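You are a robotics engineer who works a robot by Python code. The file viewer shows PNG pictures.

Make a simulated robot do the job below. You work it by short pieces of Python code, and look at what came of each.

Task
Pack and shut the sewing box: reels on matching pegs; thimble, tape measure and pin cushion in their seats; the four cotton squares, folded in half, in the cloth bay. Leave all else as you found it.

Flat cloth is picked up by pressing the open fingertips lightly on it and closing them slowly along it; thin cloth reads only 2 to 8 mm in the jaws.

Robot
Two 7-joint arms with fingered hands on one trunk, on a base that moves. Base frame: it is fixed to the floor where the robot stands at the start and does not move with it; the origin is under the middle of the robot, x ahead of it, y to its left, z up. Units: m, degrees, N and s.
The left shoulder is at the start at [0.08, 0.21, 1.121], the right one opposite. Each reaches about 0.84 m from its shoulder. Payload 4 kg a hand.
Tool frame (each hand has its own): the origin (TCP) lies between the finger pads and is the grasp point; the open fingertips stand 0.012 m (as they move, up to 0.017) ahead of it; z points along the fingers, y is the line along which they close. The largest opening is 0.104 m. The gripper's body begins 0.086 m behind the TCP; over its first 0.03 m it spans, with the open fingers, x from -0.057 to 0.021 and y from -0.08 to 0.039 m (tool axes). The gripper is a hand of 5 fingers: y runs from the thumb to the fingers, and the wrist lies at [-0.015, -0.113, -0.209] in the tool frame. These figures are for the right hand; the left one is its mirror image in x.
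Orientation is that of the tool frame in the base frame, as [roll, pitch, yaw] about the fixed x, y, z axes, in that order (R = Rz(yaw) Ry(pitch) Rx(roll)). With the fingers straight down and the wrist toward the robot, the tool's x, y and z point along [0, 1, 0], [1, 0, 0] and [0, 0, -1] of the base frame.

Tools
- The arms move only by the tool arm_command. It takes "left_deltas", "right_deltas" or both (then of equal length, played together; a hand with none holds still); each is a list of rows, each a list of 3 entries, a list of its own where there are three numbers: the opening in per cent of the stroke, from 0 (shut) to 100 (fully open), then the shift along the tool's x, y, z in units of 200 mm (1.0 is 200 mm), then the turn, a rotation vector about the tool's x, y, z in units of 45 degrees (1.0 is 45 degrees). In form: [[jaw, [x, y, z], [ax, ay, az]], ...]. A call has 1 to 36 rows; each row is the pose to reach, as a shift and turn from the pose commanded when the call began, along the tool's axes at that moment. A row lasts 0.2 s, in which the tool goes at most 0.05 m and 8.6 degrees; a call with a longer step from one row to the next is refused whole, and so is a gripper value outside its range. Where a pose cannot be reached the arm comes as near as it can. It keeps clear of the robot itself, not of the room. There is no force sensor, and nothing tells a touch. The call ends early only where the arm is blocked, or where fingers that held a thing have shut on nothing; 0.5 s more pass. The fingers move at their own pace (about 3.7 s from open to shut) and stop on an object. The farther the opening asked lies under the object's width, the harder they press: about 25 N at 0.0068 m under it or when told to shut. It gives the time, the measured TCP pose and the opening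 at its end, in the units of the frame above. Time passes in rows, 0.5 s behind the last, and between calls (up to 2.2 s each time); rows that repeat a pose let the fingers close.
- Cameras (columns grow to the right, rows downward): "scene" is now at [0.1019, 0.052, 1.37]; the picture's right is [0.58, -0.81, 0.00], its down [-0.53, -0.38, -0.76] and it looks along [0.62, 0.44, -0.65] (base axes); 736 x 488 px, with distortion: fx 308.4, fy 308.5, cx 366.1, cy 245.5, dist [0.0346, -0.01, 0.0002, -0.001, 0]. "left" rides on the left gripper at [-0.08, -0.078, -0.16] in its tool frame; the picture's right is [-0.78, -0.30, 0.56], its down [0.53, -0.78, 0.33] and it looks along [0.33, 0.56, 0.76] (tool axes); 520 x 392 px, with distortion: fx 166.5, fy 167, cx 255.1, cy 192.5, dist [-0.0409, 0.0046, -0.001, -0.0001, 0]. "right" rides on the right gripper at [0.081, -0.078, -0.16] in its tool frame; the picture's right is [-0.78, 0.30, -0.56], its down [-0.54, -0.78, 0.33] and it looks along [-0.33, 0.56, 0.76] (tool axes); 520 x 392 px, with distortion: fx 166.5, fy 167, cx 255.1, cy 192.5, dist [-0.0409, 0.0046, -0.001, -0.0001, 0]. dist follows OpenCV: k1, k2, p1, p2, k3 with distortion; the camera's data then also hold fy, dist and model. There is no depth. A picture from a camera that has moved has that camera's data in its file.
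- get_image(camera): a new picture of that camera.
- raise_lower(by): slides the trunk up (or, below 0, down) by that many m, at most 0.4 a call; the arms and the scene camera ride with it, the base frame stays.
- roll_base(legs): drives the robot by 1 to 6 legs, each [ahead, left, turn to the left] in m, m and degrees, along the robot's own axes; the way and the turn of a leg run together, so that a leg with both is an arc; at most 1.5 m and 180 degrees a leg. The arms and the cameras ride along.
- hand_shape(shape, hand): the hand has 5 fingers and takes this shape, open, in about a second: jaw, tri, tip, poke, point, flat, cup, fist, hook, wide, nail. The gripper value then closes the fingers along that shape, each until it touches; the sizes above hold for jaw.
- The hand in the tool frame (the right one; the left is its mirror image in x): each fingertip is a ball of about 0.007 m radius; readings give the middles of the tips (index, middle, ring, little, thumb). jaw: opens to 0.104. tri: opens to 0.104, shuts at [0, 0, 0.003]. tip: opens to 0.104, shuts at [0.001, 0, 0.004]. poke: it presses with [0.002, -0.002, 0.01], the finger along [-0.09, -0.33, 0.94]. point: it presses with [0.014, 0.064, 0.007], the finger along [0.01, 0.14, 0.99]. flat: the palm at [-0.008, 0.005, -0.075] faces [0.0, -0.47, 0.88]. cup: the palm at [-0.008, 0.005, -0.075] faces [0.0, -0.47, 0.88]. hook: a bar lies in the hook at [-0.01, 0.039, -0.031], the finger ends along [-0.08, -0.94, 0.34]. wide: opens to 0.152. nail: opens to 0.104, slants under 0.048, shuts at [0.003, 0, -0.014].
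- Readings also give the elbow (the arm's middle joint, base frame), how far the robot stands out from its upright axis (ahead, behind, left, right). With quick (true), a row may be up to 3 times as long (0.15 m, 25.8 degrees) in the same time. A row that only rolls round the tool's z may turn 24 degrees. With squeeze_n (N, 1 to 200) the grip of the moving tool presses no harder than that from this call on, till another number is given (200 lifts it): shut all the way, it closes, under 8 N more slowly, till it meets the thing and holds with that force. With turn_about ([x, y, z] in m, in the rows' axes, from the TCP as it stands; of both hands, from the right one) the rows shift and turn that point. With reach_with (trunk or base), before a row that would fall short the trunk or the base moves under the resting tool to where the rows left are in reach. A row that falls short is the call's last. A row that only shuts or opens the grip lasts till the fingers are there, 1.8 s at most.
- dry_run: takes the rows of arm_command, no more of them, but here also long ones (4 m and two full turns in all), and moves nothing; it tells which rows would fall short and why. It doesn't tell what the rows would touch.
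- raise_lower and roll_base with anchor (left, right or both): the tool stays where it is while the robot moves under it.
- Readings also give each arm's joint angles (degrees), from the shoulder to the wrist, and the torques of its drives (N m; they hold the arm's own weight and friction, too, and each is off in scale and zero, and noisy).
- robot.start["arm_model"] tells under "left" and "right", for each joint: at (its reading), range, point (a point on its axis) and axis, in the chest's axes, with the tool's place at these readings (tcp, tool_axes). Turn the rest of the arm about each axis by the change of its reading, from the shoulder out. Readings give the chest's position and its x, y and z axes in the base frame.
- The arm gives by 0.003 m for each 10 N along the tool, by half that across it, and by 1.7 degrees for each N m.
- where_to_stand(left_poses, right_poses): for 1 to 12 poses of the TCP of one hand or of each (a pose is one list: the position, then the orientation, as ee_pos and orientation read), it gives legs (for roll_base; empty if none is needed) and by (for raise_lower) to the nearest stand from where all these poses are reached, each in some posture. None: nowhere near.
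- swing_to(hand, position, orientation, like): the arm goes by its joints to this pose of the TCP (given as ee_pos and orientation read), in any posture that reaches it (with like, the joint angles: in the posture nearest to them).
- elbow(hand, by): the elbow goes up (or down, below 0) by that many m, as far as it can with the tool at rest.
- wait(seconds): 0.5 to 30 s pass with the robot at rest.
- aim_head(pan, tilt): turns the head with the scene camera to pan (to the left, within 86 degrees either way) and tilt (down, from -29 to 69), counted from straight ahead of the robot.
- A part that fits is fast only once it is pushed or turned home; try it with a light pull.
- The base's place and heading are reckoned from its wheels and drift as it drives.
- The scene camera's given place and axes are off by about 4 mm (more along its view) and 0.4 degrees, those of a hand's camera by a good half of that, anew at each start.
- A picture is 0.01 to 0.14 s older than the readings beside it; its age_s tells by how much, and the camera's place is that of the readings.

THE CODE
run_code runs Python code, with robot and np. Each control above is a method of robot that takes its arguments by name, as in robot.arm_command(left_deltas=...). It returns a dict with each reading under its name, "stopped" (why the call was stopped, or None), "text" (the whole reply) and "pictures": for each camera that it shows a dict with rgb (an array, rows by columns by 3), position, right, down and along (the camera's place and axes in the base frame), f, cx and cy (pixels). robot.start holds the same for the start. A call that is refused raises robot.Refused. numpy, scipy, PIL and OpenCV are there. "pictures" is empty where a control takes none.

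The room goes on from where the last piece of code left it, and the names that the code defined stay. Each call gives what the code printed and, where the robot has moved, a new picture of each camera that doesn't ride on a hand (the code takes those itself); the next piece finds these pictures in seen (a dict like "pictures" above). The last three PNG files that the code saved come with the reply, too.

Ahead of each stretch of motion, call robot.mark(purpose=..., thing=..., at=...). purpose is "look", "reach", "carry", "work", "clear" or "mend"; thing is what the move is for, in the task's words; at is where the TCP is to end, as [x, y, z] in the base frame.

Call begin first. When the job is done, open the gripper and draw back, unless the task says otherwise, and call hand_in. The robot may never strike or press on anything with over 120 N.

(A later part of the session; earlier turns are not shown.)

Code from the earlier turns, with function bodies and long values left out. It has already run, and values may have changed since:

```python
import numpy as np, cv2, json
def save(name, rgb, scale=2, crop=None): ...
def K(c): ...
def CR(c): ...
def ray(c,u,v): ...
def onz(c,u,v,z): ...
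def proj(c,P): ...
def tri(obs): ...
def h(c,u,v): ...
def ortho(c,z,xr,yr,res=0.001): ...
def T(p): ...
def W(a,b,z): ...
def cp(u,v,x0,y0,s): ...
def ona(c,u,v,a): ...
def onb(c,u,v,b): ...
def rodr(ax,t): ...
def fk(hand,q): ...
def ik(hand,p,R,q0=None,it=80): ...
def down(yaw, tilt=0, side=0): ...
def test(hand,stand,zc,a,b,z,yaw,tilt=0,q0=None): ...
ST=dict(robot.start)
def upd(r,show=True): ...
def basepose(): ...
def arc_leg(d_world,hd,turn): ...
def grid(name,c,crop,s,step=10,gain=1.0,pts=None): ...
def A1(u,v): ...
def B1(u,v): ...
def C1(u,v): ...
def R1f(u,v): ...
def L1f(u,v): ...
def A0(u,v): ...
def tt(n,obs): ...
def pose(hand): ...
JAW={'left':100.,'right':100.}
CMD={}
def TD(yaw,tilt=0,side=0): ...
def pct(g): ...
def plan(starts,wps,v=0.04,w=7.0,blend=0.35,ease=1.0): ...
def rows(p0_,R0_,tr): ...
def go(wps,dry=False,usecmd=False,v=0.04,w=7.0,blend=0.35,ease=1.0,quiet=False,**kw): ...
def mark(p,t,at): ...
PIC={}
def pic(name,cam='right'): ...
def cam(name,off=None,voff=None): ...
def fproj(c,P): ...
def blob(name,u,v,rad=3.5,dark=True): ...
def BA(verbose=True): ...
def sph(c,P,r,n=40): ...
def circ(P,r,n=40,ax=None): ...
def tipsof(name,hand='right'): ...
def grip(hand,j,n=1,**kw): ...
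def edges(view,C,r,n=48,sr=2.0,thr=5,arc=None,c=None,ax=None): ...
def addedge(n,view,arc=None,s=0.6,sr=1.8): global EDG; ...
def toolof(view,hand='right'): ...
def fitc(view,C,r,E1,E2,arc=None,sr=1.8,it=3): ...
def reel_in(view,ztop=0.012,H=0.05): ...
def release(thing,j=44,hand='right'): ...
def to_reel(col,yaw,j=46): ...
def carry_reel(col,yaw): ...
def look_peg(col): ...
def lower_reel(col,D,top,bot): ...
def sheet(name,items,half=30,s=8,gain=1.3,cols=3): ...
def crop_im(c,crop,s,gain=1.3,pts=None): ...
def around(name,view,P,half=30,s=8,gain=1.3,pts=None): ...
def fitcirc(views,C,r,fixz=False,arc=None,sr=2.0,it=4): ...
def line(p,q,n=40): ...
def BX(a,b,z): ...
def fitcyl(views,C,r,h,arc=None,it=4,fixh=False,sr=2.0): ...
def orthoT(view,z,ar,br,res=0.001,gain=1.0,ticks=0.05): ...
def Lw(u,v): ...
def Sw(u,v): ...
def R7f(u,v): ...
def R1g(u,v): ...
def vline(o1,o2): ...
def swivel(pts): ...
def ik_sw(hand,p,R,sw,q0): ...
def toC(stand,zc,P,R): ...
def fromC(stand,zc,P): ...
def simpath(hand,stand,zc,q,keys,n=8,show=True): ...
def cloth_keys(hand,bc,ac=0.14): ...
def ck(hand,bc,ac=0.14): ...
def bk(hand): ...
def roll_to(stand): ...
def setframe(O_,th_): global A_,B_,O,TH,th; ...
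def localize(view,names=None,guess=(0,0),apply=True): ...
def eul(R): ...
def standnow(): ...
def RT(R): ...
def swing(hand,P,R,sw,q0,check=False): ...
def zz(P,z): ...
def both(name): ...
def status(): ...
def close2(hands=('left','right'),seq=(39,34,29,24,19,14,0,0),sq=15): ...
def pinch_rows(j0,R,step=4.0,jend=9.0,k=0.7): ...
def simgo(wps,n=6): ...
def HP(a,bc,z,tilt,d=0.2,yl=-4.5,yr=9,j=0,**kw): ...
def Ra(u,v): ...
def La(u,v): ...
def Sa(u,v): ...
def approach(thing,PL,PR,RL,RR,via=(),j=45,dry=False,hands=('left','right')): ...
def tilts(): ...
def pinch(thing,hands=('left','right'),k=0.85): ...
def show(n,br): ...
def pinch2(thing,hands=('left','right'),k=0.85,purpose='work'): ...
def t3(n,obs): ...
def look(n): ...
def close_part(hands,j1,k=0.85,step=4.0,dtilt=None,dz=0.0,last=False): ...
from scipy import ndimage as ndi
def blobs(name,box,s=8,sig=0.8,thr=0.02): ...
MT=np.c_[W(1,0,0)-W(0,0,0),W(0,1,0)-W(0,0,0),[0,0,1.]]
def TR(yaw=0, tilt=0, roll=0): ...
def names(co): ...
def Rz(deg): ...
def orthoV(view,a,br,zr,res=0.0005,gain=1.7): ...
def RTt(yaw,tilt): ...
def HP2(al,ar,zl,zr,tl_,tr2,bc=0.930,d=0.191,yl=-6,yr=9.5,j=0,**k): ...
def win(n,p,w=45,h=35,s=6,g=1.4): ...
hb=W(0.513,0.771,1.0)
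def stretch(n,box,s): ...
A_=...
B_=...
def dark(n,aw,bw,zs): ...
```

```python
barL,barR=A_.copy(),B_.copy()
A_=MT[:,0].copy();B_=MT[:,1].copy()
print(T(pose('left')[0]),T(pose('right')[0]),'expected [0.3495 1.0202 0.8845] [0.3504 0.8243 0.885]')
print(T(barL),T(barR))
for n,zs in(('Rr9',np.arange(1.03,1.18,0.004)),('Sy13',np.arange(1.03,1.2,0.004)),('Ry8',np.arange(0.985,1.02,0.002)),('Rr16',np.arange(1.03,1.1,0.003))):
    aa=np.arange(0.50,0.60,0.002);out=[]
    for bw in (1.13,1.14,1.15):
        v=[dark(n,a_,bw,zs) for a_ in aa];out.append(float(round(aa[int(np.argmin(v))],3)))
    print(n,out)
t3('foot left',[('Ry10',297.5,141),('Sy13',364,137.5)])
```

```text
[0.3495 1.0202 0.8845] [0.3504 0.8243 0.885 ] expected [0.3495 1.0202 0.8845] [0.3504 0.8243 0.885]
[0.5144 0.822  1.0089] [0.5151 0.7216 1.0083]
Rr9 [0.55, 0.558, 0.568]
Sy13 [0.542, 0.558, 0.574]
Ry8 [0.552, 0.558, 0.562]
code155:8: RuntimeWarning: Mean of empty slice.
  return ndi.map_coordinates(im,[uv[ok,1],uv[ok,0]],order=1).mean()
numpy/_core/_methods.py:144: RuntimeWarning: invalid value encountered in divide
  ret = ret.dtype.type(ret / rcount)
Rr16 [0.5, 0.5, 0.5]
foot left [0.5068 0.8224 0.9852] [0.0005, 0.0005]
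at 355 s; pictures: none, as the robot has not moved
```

```python
HG=np.array([0.466,0.805]);BAR=np.array([0.5147,1.0086]);BB=0.754
def lidpose(ang,tilt,deep,yoff=0.001):
    # ang: degrees the lid has turned from open toward shut
    r_=BAR-HG;t_=np.radians(ang);bar=HG+np.array([r_[0]*np.cos(t_)-r_[1]*np.sin(t_),r_[0]*np.sin(t_)+r_[1]*np.cos(t_)])
    R_=TD(0,tilt);return W(bar[0],BB,bar[1])+R_[:,2]*deep-R_[:,1]*yoff,R_
Pg,Rg=lidpose(0,28,0.002)
park=(W(0.13,0.47,0.93),TD(8,14),30)
wpsH=[dict(left=(W(0.36,0.96,0.96),TD(-4,20),20),right=(W(0.27,0.71,0.905),TD(9,11),25)),
      dict(left=(W(0.43,0.80,1.055),TD(0,27),20),right=(W(0.16,0.52,0.925),TD(8,13),30)),
      dict(left=(Pg-0.04*Rg[:,2],Rg,20),right=park,v=0.025)]
def arc(a0,a1,n):
    out=[]
    for ang in np.linspace(a0,a1,n+1)[1:]:
        p_,R_=lidpose(ang,28+27*ang/97.5,0.002+0.003*min(1,ang/30));out.append(dict(left=(p_,R_,0)))
    return out
simgo(wpsH+[dict(left=(Pg,Rg,20))]+arc(0,97.5,5))
r=go(wpsH,dry=True,usecmd=True)
```

```text
l [0.36 0.96 0.96] q [ 12.  35.  -4.  91.  17. -71. -14.] e 0.0 elb [-0.04  0.94  0.92] wr [0.18 0.99 1.12] sw 2 minz 0.92 maxb 0.95
   l [0.43  0.8   1.055] q [ -9.  51. -11.  81.  -6. -69.  14.] e 0.0001 elb [0.03 0.88 0.98] wr [0.23 0.82 1.19] sw 9 minz 0.93 maxb 0.93
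   l [0.496 0.754 1.042] q [-14.  60. -12.  59. -10. -56.  21.] e 0.0001 elb [0.06 0.86 1.02] wr [0.3  0.77 1.17] sw 10 minz 0.98 maxb 0.88
   l [0.515 0.754 1.006] q [-14.  60. -12.  51. -11. -49.  23.] e 0.0 elb [0.06 0.86 1.01] wr [0.32 0.77 1.14] sw 11 minz 1.01 maxb 0.86
   l [0.445 0.754 1.009] q [-13.  45. -14.  76. -16. -54.  25.] e 0.0 elb [0.01 0.87 0.96] wr [0.24 0.77 1.12] sw 10 minz 0.96 maxb 0.87
   l [0.378 0.754 0.989] q [-13.  29. -15.  93. -24. -52.  29.] e 0.0001 elb [-0.06  0.88  0.91] wr [0.16 0.77 1.08] sw 8 minz 0.91 maxb 0.88
   l [0.321 0.754 0.949] q [-15.  12. -16. 101. -39. -41.  39.] e 0.0002 elb [-0.15  0.89  0.88] wr [0.09 0.77 1.02] sw 4 minz 9 maxb 0.89
   l [0.28  0.754 0.891] q [-16.  -1. -16.  99. -70. -29.  68.] e 0.0002 elb [-0.22  0.9   0.88] wr [0.05 0.77 0.94] sw 0 minz 9 maxb 0.9
   l [0.261 0.754 0.823] q [ -19.   -6.  -15.   85. -114.  -31.  115.] e 0.0001 elb [-0.24  0.91  0.89] wr [0.02 0.77 0.85] sw -2 minz 9 maxb 0.91
   r [0.27  0.71  0.905] q [  20.   87. -107.  101.   33.  -72.   95.] e 0.0001 elb [0.14 0.38 1.17] wr [0.12 0.67 1.09] sw -99 minz 1.15 maxb 0.48
   r [0.16  0.52  0.925] q [  66.   96. -121.  139.   14.  -62.   99.] e 0.0002 elb [-0.02  0.21  1.22] wr [0.01 0.48 1.1 ] sw -108 minz 1.17 maxb 0.35
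   r [0.13 0.47 0.93] q [  85.  101. -127.  143.    2.  -48.   98.] e 0.0002 elb [-0.12  0.18  1.25] wr [-0.03  0.43  1.11] sw -115 minz 1.22 maxb 0.2
14 rows; every row is in reach
left fingertips at the last pose, as now bent (base frame): [[0.649, 0.973, 1.047], [0.644, 0.989, 1.047], [0.638, 1.005, 1.05], [0.63, 1.017, 1.062], [0.615, 0.969, 1.03]]
right fingertips at the last pose, as now bent (base frame): [[0.379, 0.609, 0.93], [0.387, 0.594, 0.93], [0.393, 0.579, 0.934], [0.398, 0.565, 0.946], [0.348, 0.588, 0.922]]
at 355 s; pictures: scene
```

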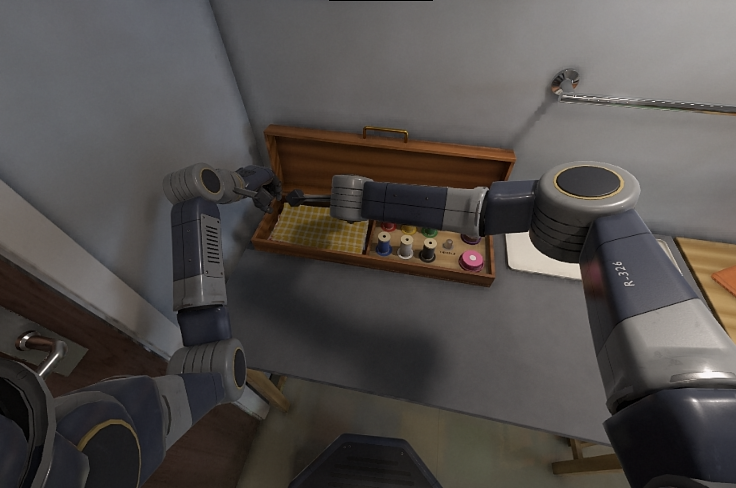

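```python
park=(W(0.16,0.42,0.885),TD(5,6),40)
wpsH=[dict(left=(W(0.36,0.96,0.96),TD(-4,20),20),right=(W(0.265,0.70,0.90),TD(9,10),28)),
      dict(left=(W(0.43,0.80,1.055),TD(0,27),20),right=(W(0.18,0.50,0.895),TD(6,7),36)),
      dict(left=(Pg-0.035*Rg[:,2],Rg,20),right=park,v=0.025)]
simgo(wpsH)
r=go(wpsH,dry=True,usecmd=True)
if 'every row' in r['text']:
    mark('reach','sewing box lid handle',Pg)
    go(wpsH,v=0.035,usecmd=True)
    status();both('h0')
    im=crop_im(PIC['Lh0'],(200,150,340,280),8,1.3)
    for p_ in [barL*s+barR*(1-s) for s in np.linspace(0,1,6)]:
        u,v=fproj(cam('Lh0'),p_[None])[0];cv2.circle(im,(int((u-200+.5)*8),int((v-150+.5)*8)),4,(255,0,0),-1)
    save('a.png',im,1)
    save('b.png',crop_im(PIC['Sh0'],(230,60,560,310),4,1.2),1)
```

```text
l [0.36 0.96 0.96] q [ 12.  35.  -4.  91.  17. -71. -14.] e 0.0 elb [-0.04  0.94  0.92] wr [0.18 0.99 1.12] sw 2 minz 0.92 maxb 0.95
   l [0.43  0.8   1.055] q [ -9.  51. -11.  81.  -6. -69.  14.] e 0.0001 elb [0.03 0.88 0.98] wr [0.23 0.82 1.19] sw 9 minz 0.93 maxb 0.93
   l [0.498 0.754 1.037] q [-14.  60. -12.  58. -10. -55.  22.] e 0.0001 elb [0.06 0.86 1.02] wr [0.3  0.77 1.17] sw 10 minz 0.98 maxb 0.88
   r [0.265 0.7   0.9  ] q [  21.   86. -108.  103.   33.  -71.   95.] e 0.0001 elb [0.13 0.37 1.17] wr [0.12 0.66 1.09] sw -99 minz 1.15 maxb 0.48
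   r [0.18  0.5   0.895] q [  66.   95. -121.  130.   22.  -55.   93.] e 0.0002 elb [-0.02  0.21  1.22] wr [0.04 0.47 1.09] sw -108 minz 1.17 maxb 0.34
   r [0.16  0.42  0.885] q [  84.  101. -127.  130.   17.  -37.   88.] e 0.0001 elb [-0.11  0.18  1.25] wr [0.03 0.39 1.08] sw -118 minz 1.22 maxb 0.2
14 rows; every row is in reach
left fingertips at the last pose, as now bent (base frame): [[0.652, 0.974, 1.042], [0.647, 0.99, 1.042], [0.64, 1.006, 1.046], [0.632, 1.018, 1.057], [0.617, 0.97, 1.025]]
right fingertips at the last pose, as now bent (base frame): [[0.424, 0.57, 0.883], [0.43, 0.554, 0.883], [0.436, 0.539, 0.887], [0.442, 0.525, 0.899], [0.391, 0.55, 0.88]]
left 15 rows; at [0.4983 0.7511 1.0376] err mm [-0.1 -2.9  0.3] deg [-0.1  0.2  0.1] gap 0.0198 elbow [0.06 0.86 1.01] chest z 1.1822
right 15 rows; at [0.16   0.4206 0.8845] err mm [-0.   0.6 -0.5] deg [ 0.1  0.2 -0.2] gap 0.04 elbow [-0.11  0.18  1.25] chest z 1.1822
left tcp [0.4983 0.7511 1.0376] cmd z 1.0373 gap 0.0198 tips(tool) [[-0.0055, 0.0184, 0.0031], [0.011, 0.0182, 0.0036], [-0.0004, -0.0191, 0.0028]] tip z [1.0435 1.043  1.0261] tau [0.28, 14.9, 0.98, 6.05, -0.31, 1.17, 0.04]
right tcp [0.16   0.4206 0.8845] cmd z 0.885 gap 0.04 tips(tool) [[0.006, 0.0271, 0.0044], [-0.011, 0.0265, 0.0039], [0.0002, -0.029, 0.0036]] tip z [0.8829 0.8833 0.8779] tau [-0.53, 7.31, 3.45, 2.1, -0.59, -0.05, 0.07]
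at 360 s; pictures: scene, a.png, b.png
```

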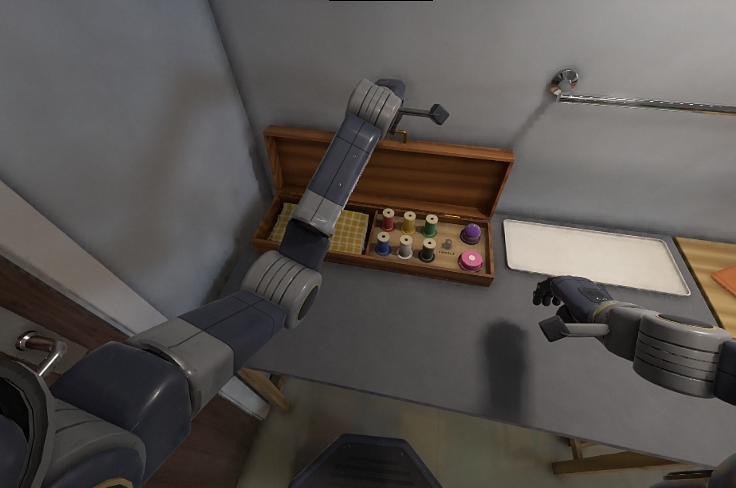

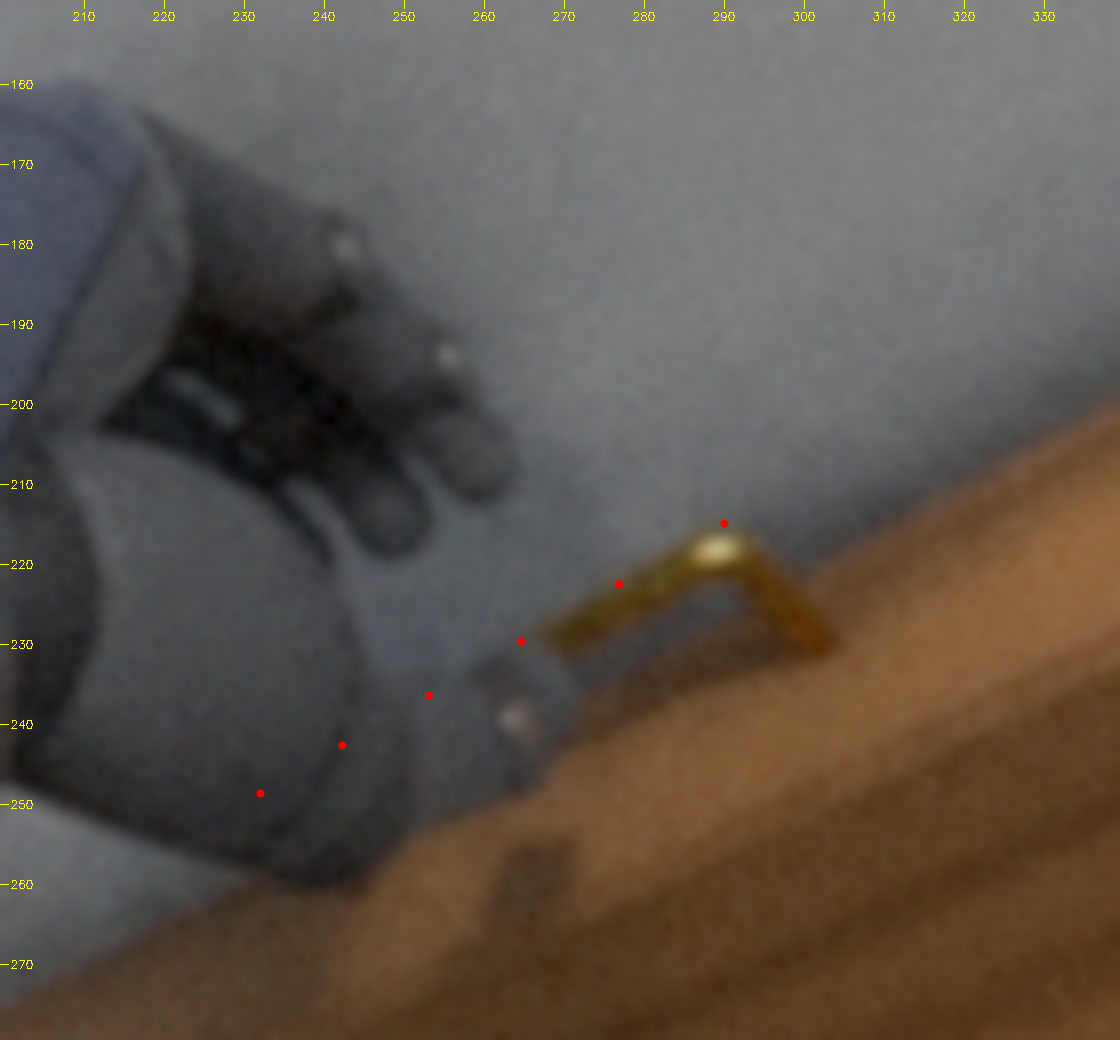

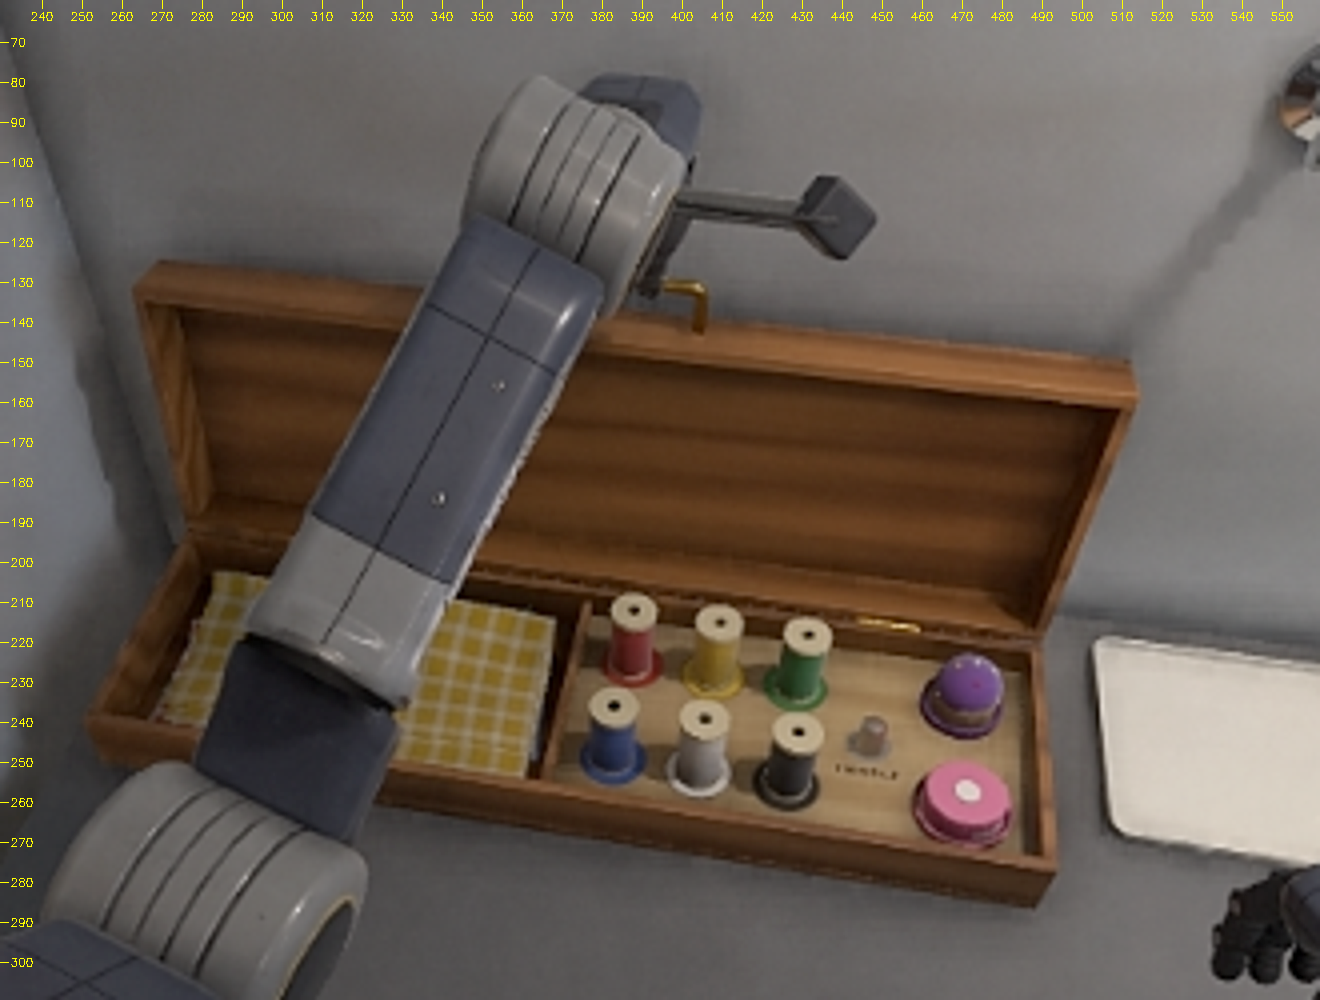

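```python
pic('Lh1','left')
pl,Rl=pose('left');tips=pl+np.array(ST['left_fingertips'])@Rl.T
print(fproj(cam('Lh1'),tips).round(1))
im=crop_im(PIC['Lh1'],(230,190,320,260),12,1.3)
for p_ in tips[[0,1,4]]:
    u,v=fproj(cam('Lh1'),p_[None])[0];d_=((p_-cam('Lh1')['position'])@CR(cam('Lh1')))[2];cv2.circle(im,(int((u-230+.5)*12),int((v-190+.5)*12)),int(0.007/d_*166.5*12),(0,255,0),1)
for p_ in [barL*s+barR*(1-s) for s in np.linspace(0,1,6)]:
    u,v=fproj(cam('Lh1'),p_[None])[0];cv2.circle(im,(int((u-230+.5)*12),int((v-190+.5)*12)),4,(255,0,0),-1)
save('a.png',im,1)
t3('bar right',[('Lh1',290.5,217.5),('Ry13',382,158.3)]);t3('bar right',[('Lh1',290.5,217.5),('Rr16',366.5,159.7),('Ry10',338.5,166.7)])
t3('foot right',[('Lh1',301.5,230),('Sh0',404.3,141.7)])
```

```text
[[257.8 207. ]
 [247.8 213.8]
 [237.  219.5]
 [221.2 221.7]
 [264.4 237. ]]
bar right [0.5115 0.7226 1.0083] [0.0009, 0.0009]
bar right [0.512  0.7227 1.0082] [0.0011, 0.0009, 0.002]
foot right [0.508  0.7221 0.9841] [0.0009, 0.0009]
at 360 s; pictures: a.png
```

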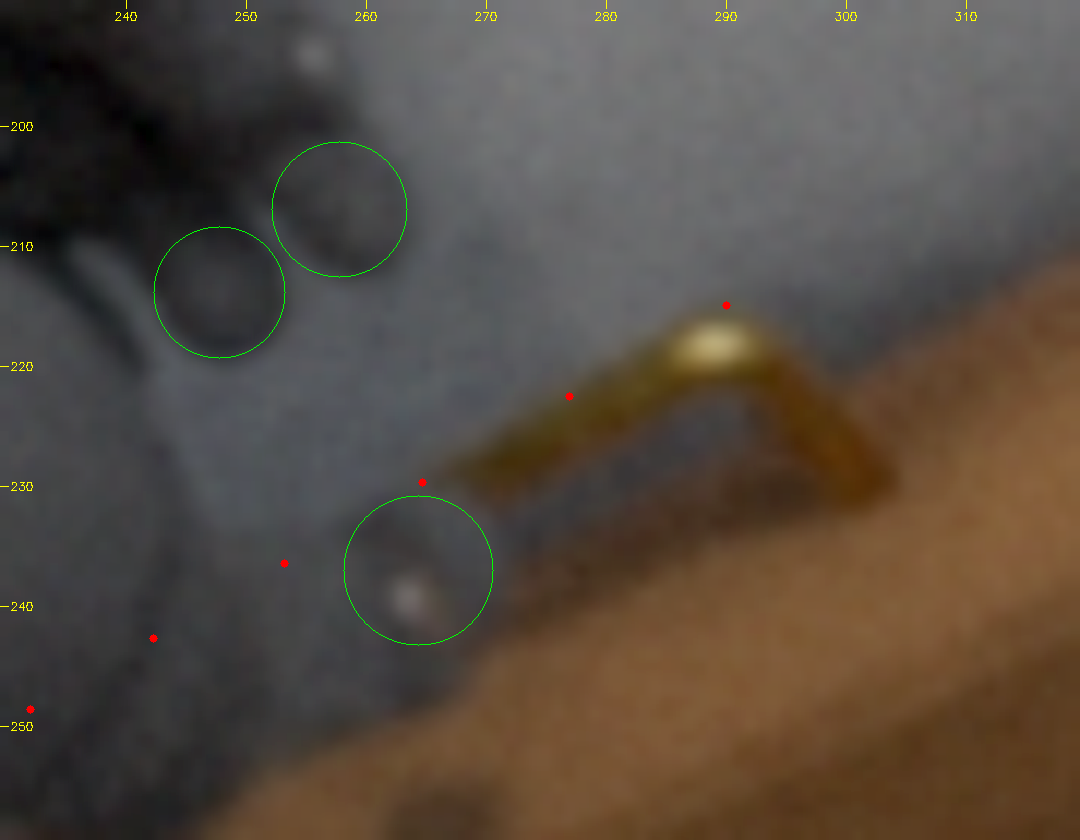

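```python
BAR=np.array([0.5117,1.0083]);BB=0.7555
Pg,Rg=lidpose(0,28,0.0025,0.001)
go([dict(left=(Pg,Rg,20))],v=0.009,usecmd=True)
upd(robot.arm_command(left_deltas=[[12.,[0,0,0],[0,0,0]],[0.,[0,0,0],[0,0,0]],[0.,[0,0,0],[0,0,0]]],squeeze_n=10));JAW['left']=0.
status();print(ST['left_fingertips'])
pic('Lh2','left');pic('Sh2','scene')
save('a.png',crop_im(PIC['Lh2'],(215,175,320,265),10,1.4),1)
```

```text
left 5 rows; at [0.5113 0.7541 1.0058] err mm [-0.7 -1.4  0.2] deg [-0.1  0.2  0.1] gap 0.0198 elbow [0.05 0.86 1.01] chest z 1.1822
left tcp [0.5114 0.7542 1.0056] cmd z 1.0056 gap 0.0104 tips(tool) [[-0.0058, 0.0111, 0.0029], [0.0099, 0.0123, 0.0032], [-0.0017, -0.0065, 0.0024]] tip z [1.0082 1.0086 1.0004] tau [0.31, 15.94, 0.69, 6.27, -0.27, 1.35, 0.1]
right tcp [0.1601 0.4207 0.8849] cmd z 0.885 gap 0.04 tips(tool) [[0.006, 0.0271, 0.0044], [-0.011, 0.0265, 0.0039], [0.0002, -0.029, 0.0036]] tip z [0.8833 0.8837 0.8783] tau [-0.15, 6.87, 3.14, 1.74, -0.66, 0.05, 0.02]
[[-0.0058, 0.0111, 0.0029], [0.0099, 0.0123, 0.0032], [0.0281, 0.012, 0.0018], [0.0434, 0.0094, -0.0115], [-0.0017, -0.0065, 0.0024]]
at 363 s; pictures: scene, a.png
```

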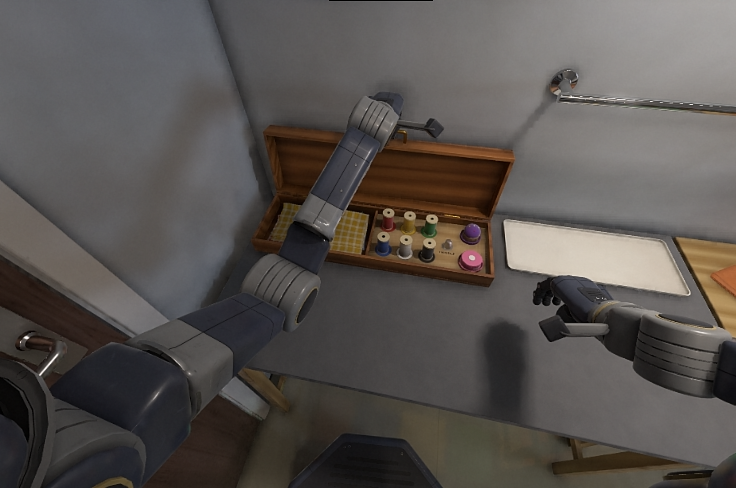

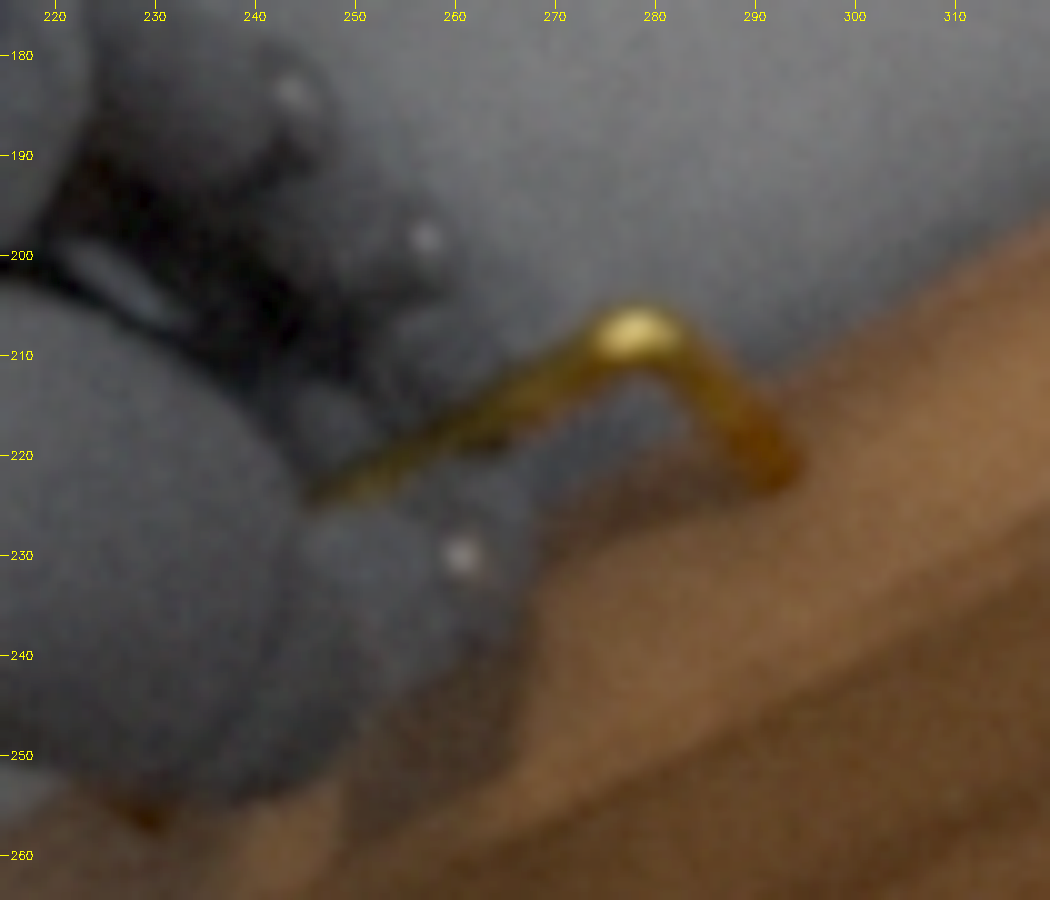

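```python
def arc(a0,a1,n):
    out=[]
    for ang in np.linspace(a0,a1,n+1)[1:]:
        p_,R_=lidpose(ang,28+24*ang/97.2,0.0025+0.0025*min(1,ang/30),0.001);out.append(dict(left=(p_,R_,0)))
    return out
wps=arc(0,90,18)
r=go(wps+arc(90,98,2),dry=True,usecmd=True,v=0.013)
if 'every row' in r['text']:
    mark('work','sewing box lid',lidpose(97.2,52,0.005)[0])
    go(wps,v=0.013,usecmd=True)
    status();both('h3')
    save('a.png',crop_im(PIC['Sh3'],(220,150,540,330),4,1.3),1)
    save('b.png',np.hstack([crop_im(PIC['Rh3'],(0,0,260,200),3,1.4),crop_im(PIC['Lh3'],(200,100,460,300),3,1.4)]),1)
```

```text
29 rows; every row is in reach
left fingertips at the last pose, as now bent (base frame): [[0.416, 0.903, 0.824], [0.412, 0.919, 0.825], [0.405, 0.935, 0.827], [0.39, 0.946, 0.833], [0.403, 0.904, 0.811]]
left 26 rows; at [0.2654 0.7555 0.8464] err mm [-0.5 -0.  -0.3] deg [0.2 0.1 0.3] gap 0.0036 elbow [-0.24  0.91  0.88] chest z 1.1822
left tcp [0.2654 0.7555 0.8464] cmd z 0.8467 gap 0.0036 tips(tool) [[-0.0046, 0.0078, 0.003], [0.0108, 0.0079, 0.0024], [-0.0001, -0.0049, 0.0017]] tip z [0.8504 0.851  0.8416] tau [-1.46, 4.37, -1.01, 7.01, -0.56, 0.64, 0.27]
right tcp [0.1603 0.4209 0.8848] cmd z 0.885 gap 0.04 tips(tool) [[0.006, 0.0271, 0.0044], [-0.011, 0.0265, 0.0039], [0.0002, -0.029, 0.0036]] tip z [0.8832 0.8836 0.8782] tau [-0.08, 6.94, 3.19, 1.77, -0.7, 0.06, 0.0]
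at 369 s; pictures: scene, a.png, b.png
```

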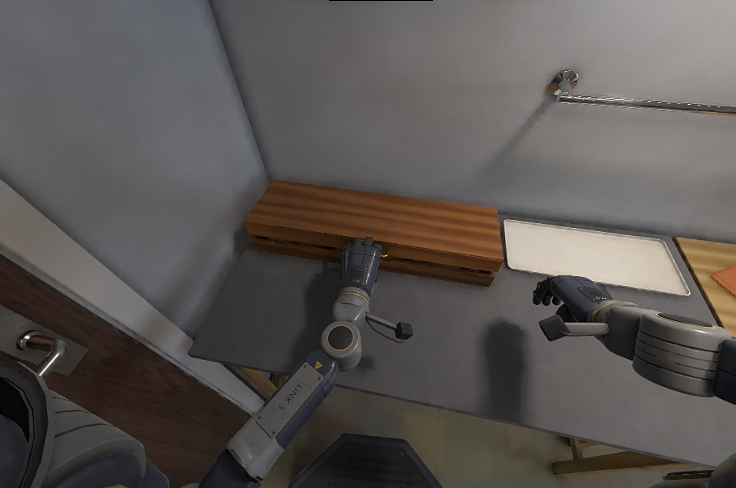

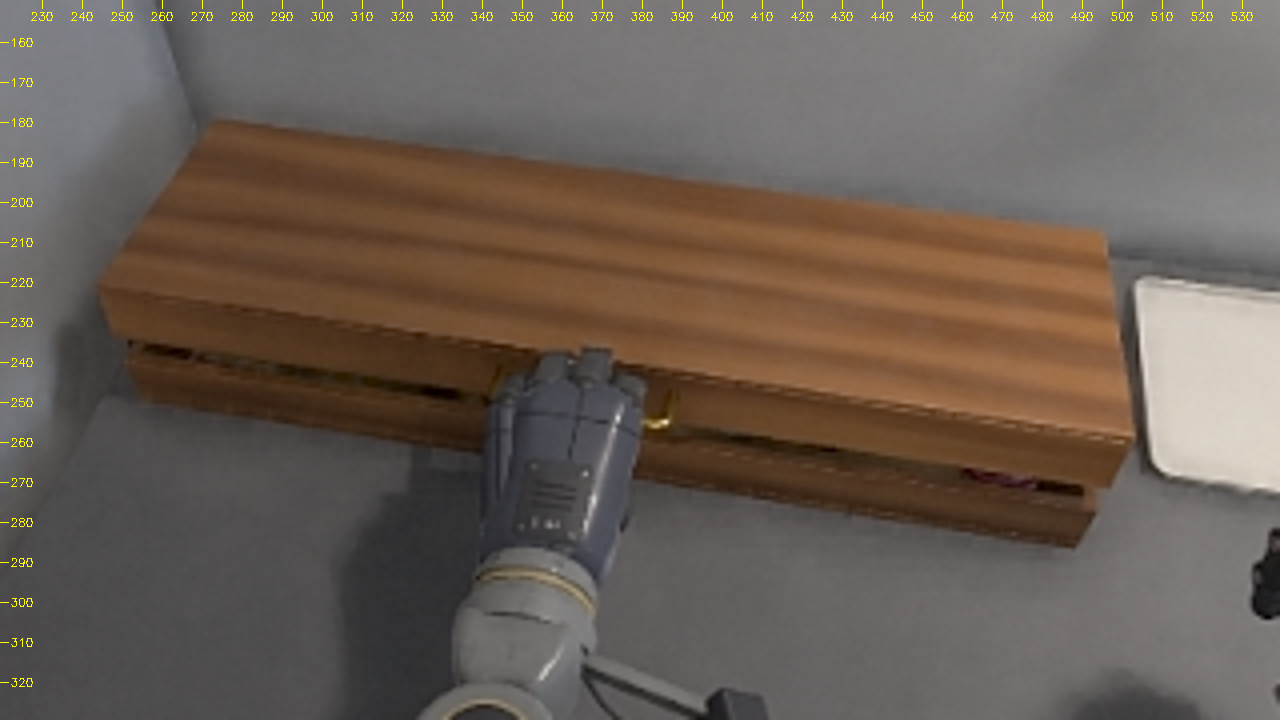

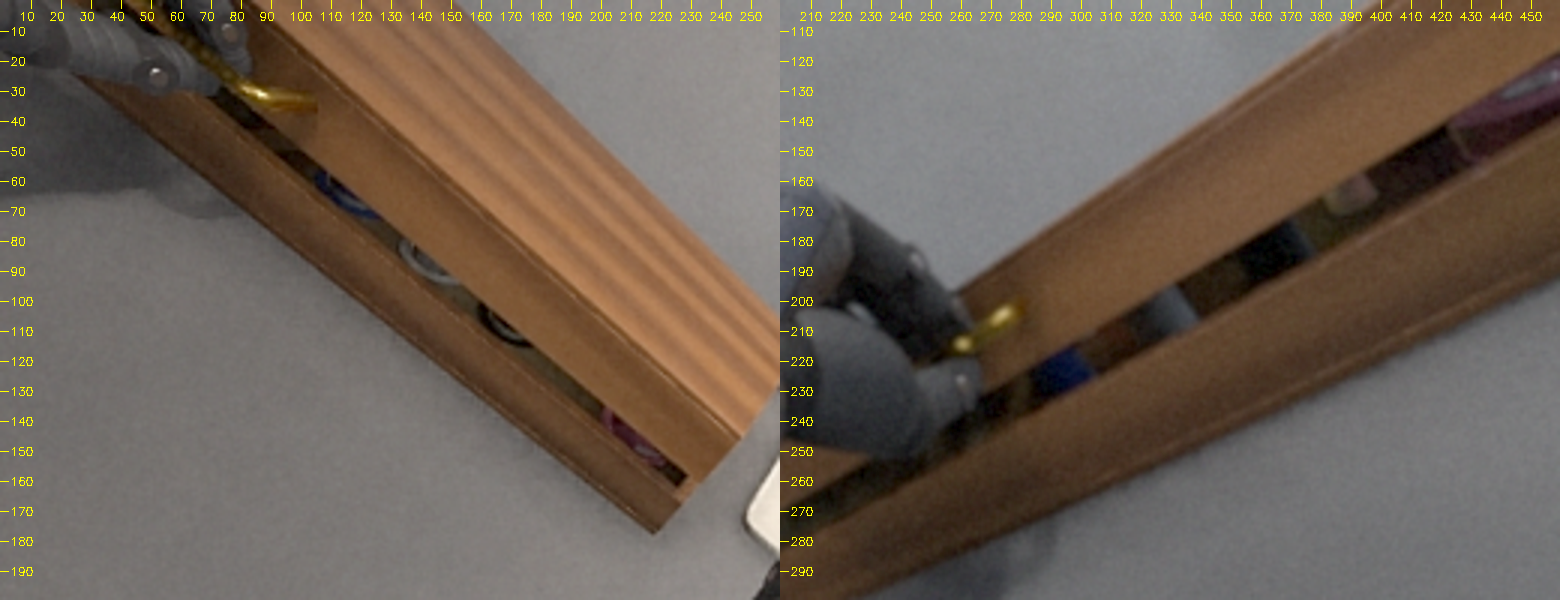

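```python
save('c.png',np.vstack([orthoV(v+'h3',0.283,(0.46,0.76),(0.75,0.89),0.0003) for v in 'RL']),1)
```

```text
at 369 s; pictures: c.png
```

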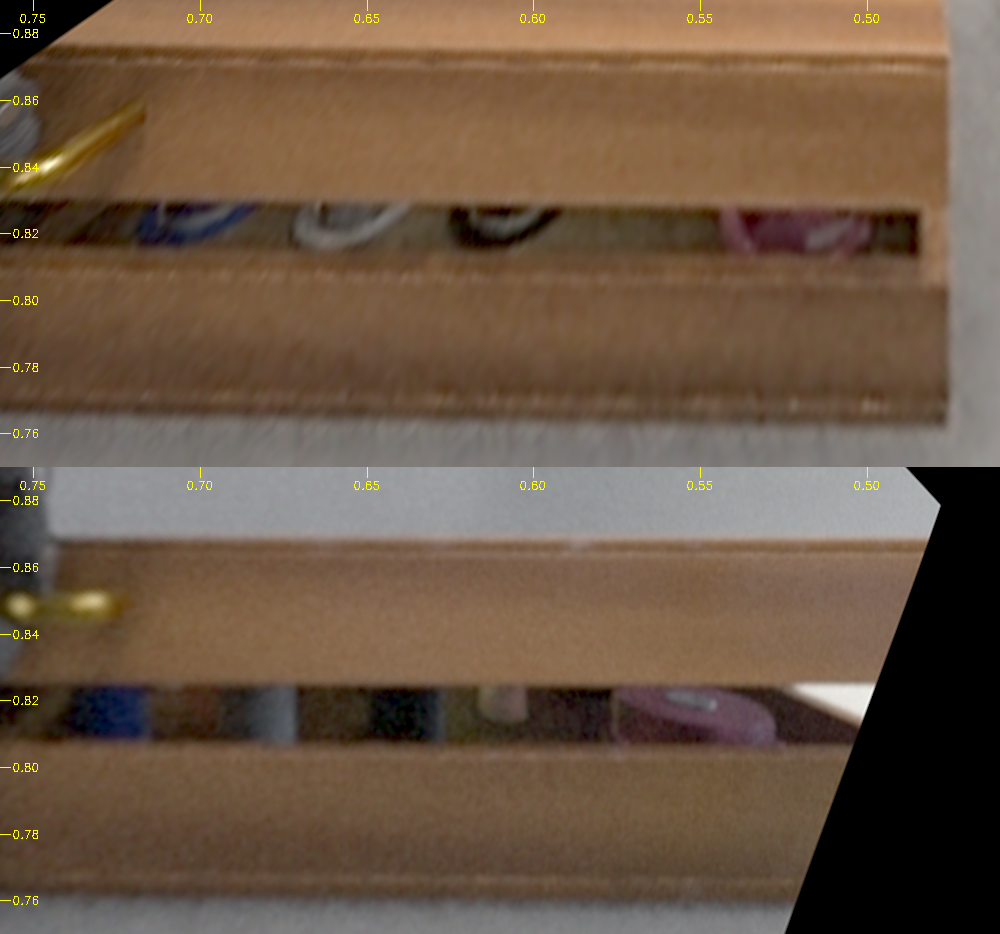

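```python
go(arc(90,96.8,2),v=0.005,usecmd=True,ease=0.6)
status();both('h4')
save('c.png',np.vstack([orthoV(v+'h4',0.283,(0.46,0.76),(0.75,0.89),0.0003) for v in 'RL']),1)
```

```text
left 6 rows; at [0.2616 0.7554 0.8233] err mm [-0.4 -0.1  0.9] deg [0.1 0.2 0.1] gap 0.0032 elbow [-0.24  0.91  0.89] chest z 1.1822
left tcp [0.2616 0.7554 0.8233] cmd z 0.8224 gap 0.0032 tips(tool) [[-0.0046, 0.0078, 0.003], [0.0108, 0.0079, 0.0024], [0.0001, -0.0036, 0.0018]] tip z [0.8276 0.8281 0.8194] tau [-1.39, 3.79, -1.14, 5.61, -0.3, 0.29, 0.34]
right tcp [0.16   0.4208 0.8849] cmd z 0.885 gap 0.04 tips(tool) [[0.006, 0.0271, 0.0044], [-0.011, 0.0265, 0.0039], [0.0002, -0.029, 0.0036]] tip z [0.8833 0.8837 0.8783] tau [-0.27, 6.78, 3.22, 1.62, -0.64, 0.07, 0.01]
at 371 s; pictures: scene, c.png
```

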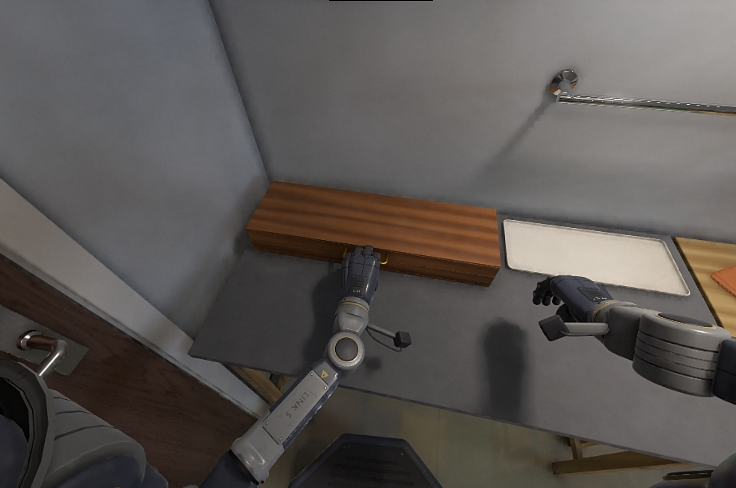

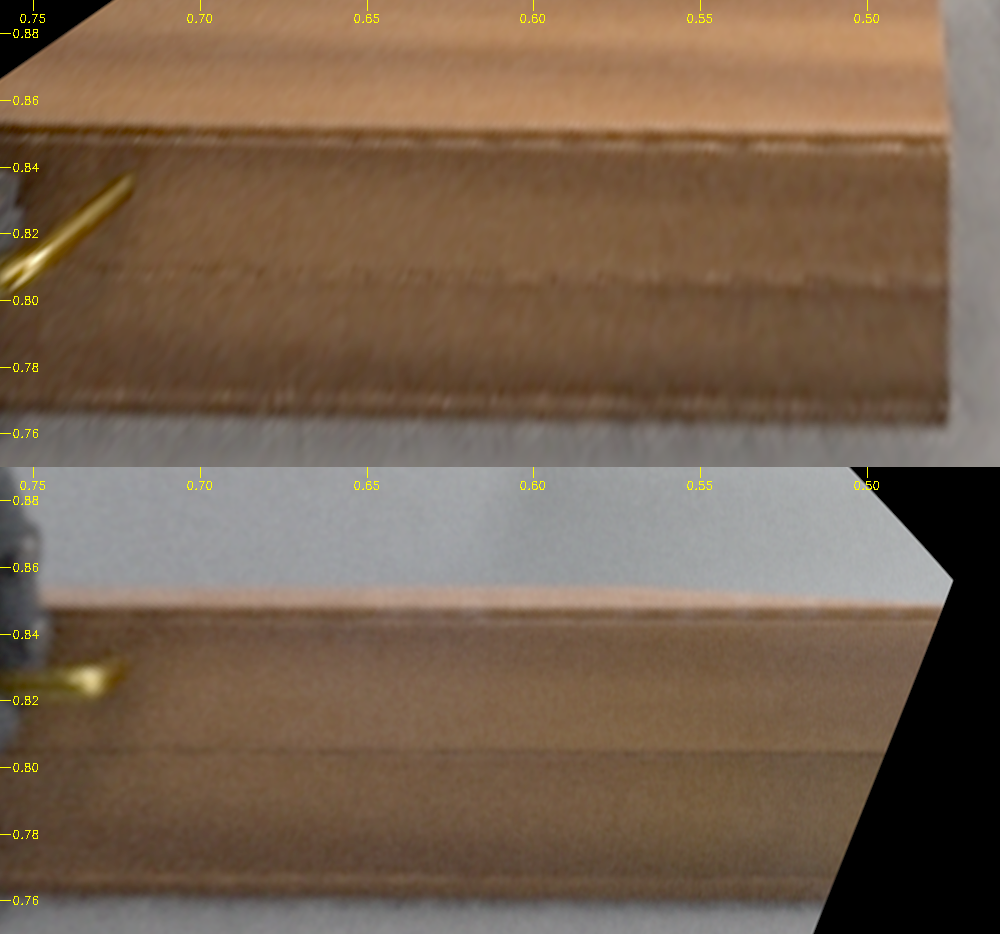

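```python
status()
p,R=CMD['left'][0],CMD['left'][1]
print(CMD['left'])
print(T(p), R.round(3))
print(JAW)
```

```text
left tcp [0.2616 0.7554 0.8233] cmd z 0.8224 gap 0.0032 tips(tool) [[-0.0046, 0.0078, 0.003], [0.0108, 0.0079, 0.0024], [0.0001, -0.0036, 0.0018]] tip z [0.8276 0.8281 0.8194] tau [-1.39, 3.79, -1.14, 5.61, -0.3, 0.29, 0.34]
right tcp [0.16   0.4208 0.8849] cmd z 0.885 gap 0.04 tips(tool) [[0.006, 0.0271, 0.0044], [-0.011, 0.0265, 0.0039], [0.0002, -0.029, 0.0036]] tip z [0.8833 0.8837 0.8783] tau [-0.27, 6.78, 3.22, 1.62, -0.64, 0.07, 0.01]
(array([0.4062, 0.9068, 0.8224]), array([[-0.2957,  0.5894,  0.7517],
       [ 0.9553,  0.1825,  0.2327],
       [-0.    ,  0.7869, -0.617 ]]))
[0.262  0.7555 0.8224] [[-0.296  0.589  0.752]
 [ 0.955  0.182  0.233]
 [-0.     0.787 -0.617]]
{'left': 0.0, 'right': 40.0}
at 371 s; pictures: none, as the robot has not moved
```

```python
p0,R0=CMD['left']
z=R0[:,2]
print(TD(0,52).round(3))
```

```text
[[-0.296  0.588  0.753]
 [ 0.955  0.182  0.233]
 [ 0.     0.788 -0.616]]
at 371 s; pictures: none, as the robot has not moved
```

```python
p0,R0=CMD['left']
z=R0[:,2]
wps=[dict(left=(p0-0.003*z,R0,17),n=4),
     dict(left=(p0-0.04*z,R0,19),v=0.014),
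     dict(left=(W(0.19,0.77,0.885),TD(0,47),45),v=0.03),
     dict(left=(W(0.14,0.80,0.92),TD(0,42),60),v=0.03)]
simgo(wps)
go(wps,dry=True,usecmd=True)
```

```text
l [0.26  0.756 0.824] q [ -19.   -6.  -14.   88. -104.  -28.  105.] e 0.0001 elb [-0.24  0.91  0.89] wr [0.03 0.77 0.86] sw -2 minz 9 maxb 0.91
   l [0.231 0.756 0.847] q [ -19.  -12.  -16.   96. -100.  -29.   98.] e 0.0002 elb [-0.27  0.91  0.89] wr [-0.    0.77  0.89] sw -5 minz 9 maxb 0.91
   l [0.19  0.77  0.885] q [-16. -20. -18. 112. -76. -29.  71.] e 0.0002 elb [-0.31  0.92  0.91] wr [-0.04  0.78  0.94] sw -9 minz 9 maxb 0.92
   l [0.14 0.8  0.92] q [-20. -30. -13. 128. -58. -32.  52.] e 0.0002 elb [-0.35  0.94  0.93] wr [-0.08  0.81  1.  ] sw -11 minz 9 maxb 0.94
12 rows; every row is in reach
left fingertips at the last pose, as now bent (base frame): [[0.286, 0.909, 0.923], [0.281, 0.925, 0.923], [0.276, 0.942, 0.925], [0.262, 0.952, 0.934], [0.275, 0.912, 0.915]]
at 371 s; pictures: scene
```

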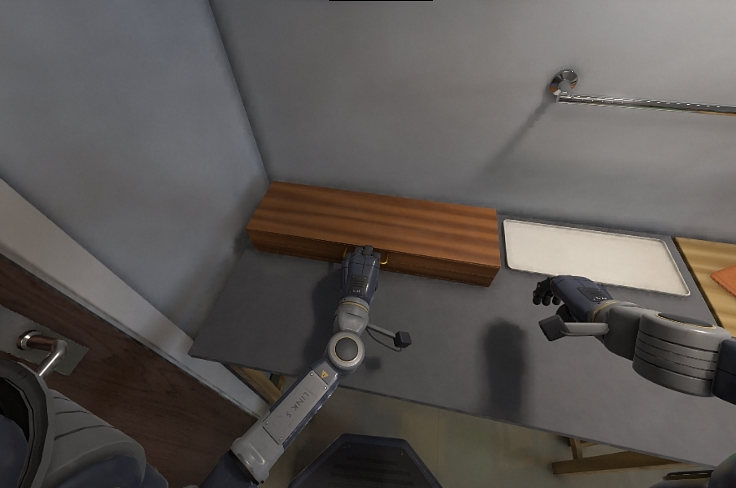

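```python
wps=[dict(left=(p0-0.003*z,R0,17),n=4),
     dict(left=(p0-0.04*z,R0,19),v=0.014),
     dict(left=(W(0.165,0.752,0.895),TD(0,47),50),v=0.03)]
simgo(wps)
mark('clear','sewing box lid handle',W(0.165,0.752,0.895))
r=go(wps,usecmd=True)
status()
both('fin')
save('finL.png',PIC['Lfin']['rgb'],2); save('finR.png',PIC['Rfin']['rgb'],2)
save('finS.png',crop_im(PIC['Sfin'],(220,150,736,330),3,1.3),1)
```

```text
l [0.26  0.756 0.824] q [ -19.   -6.  -14.   88. -104.  -28.  105.] e 0.0001 elb [-0.24  0.91  0.89] wr [0.03 0.77 0.86] sw -2 minz 9 maxb 0.91
   l [0.231 0.756 0.847] q [ -19.  -12.  -16.   96. -100.  -29.   98.] e 0.0002 elb [-0.27  0.91  0.89] wr [-0.    0.77  0.89] sw -5 minz 9 maxb 0.91
   l [0.165 0.752 0.895] q [-18. -22. -22. 115. -81. -35.  73.] e 0.0002 elb [-0.32  0.93  0.91] wr [-0.07  0.77  0.95] sw -13 minz 9 maxb 0.93
left 11 rows; at [0.1639 0.7517 0.8953] err mm [-1.1 -0.3  0.3] deg [-0.   0.1  0.2] gap 0.05 elbow [-0.32  0.93  0.91] chest z 1.1818
left tcp [0.1639 0.7517 0.8953] cmd z 0.895 gap 0.05 tips(tool) [[-0.0062, 0.0327, 0.0039], [0.0118, 0.0331, 0.0048], [-0.0001, -0.0333, 0.0028]] tip z [0.9165 0.9163 0.869 ] tau [-0.05, 1.44, 0.11, 6.26, -0.68, 0.5, 0.09]
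right tcp [0.1601 0.4207 0.8849] cmd z 0.885 gap 0.04 tips(tool) [[0.006, 0.0271, 0.0044], [-0.011, 0.0265, 0.0039], [0.0002, -0.029, 0.0036]] tip z [0.8833 0.8837 0.8783] tau [-0.01, 6.83, 3.22, 1.79, -0.69, 0.02, 0.01]
at 374 s; pictures: scene, finL.png, finR.png, finS.png
```

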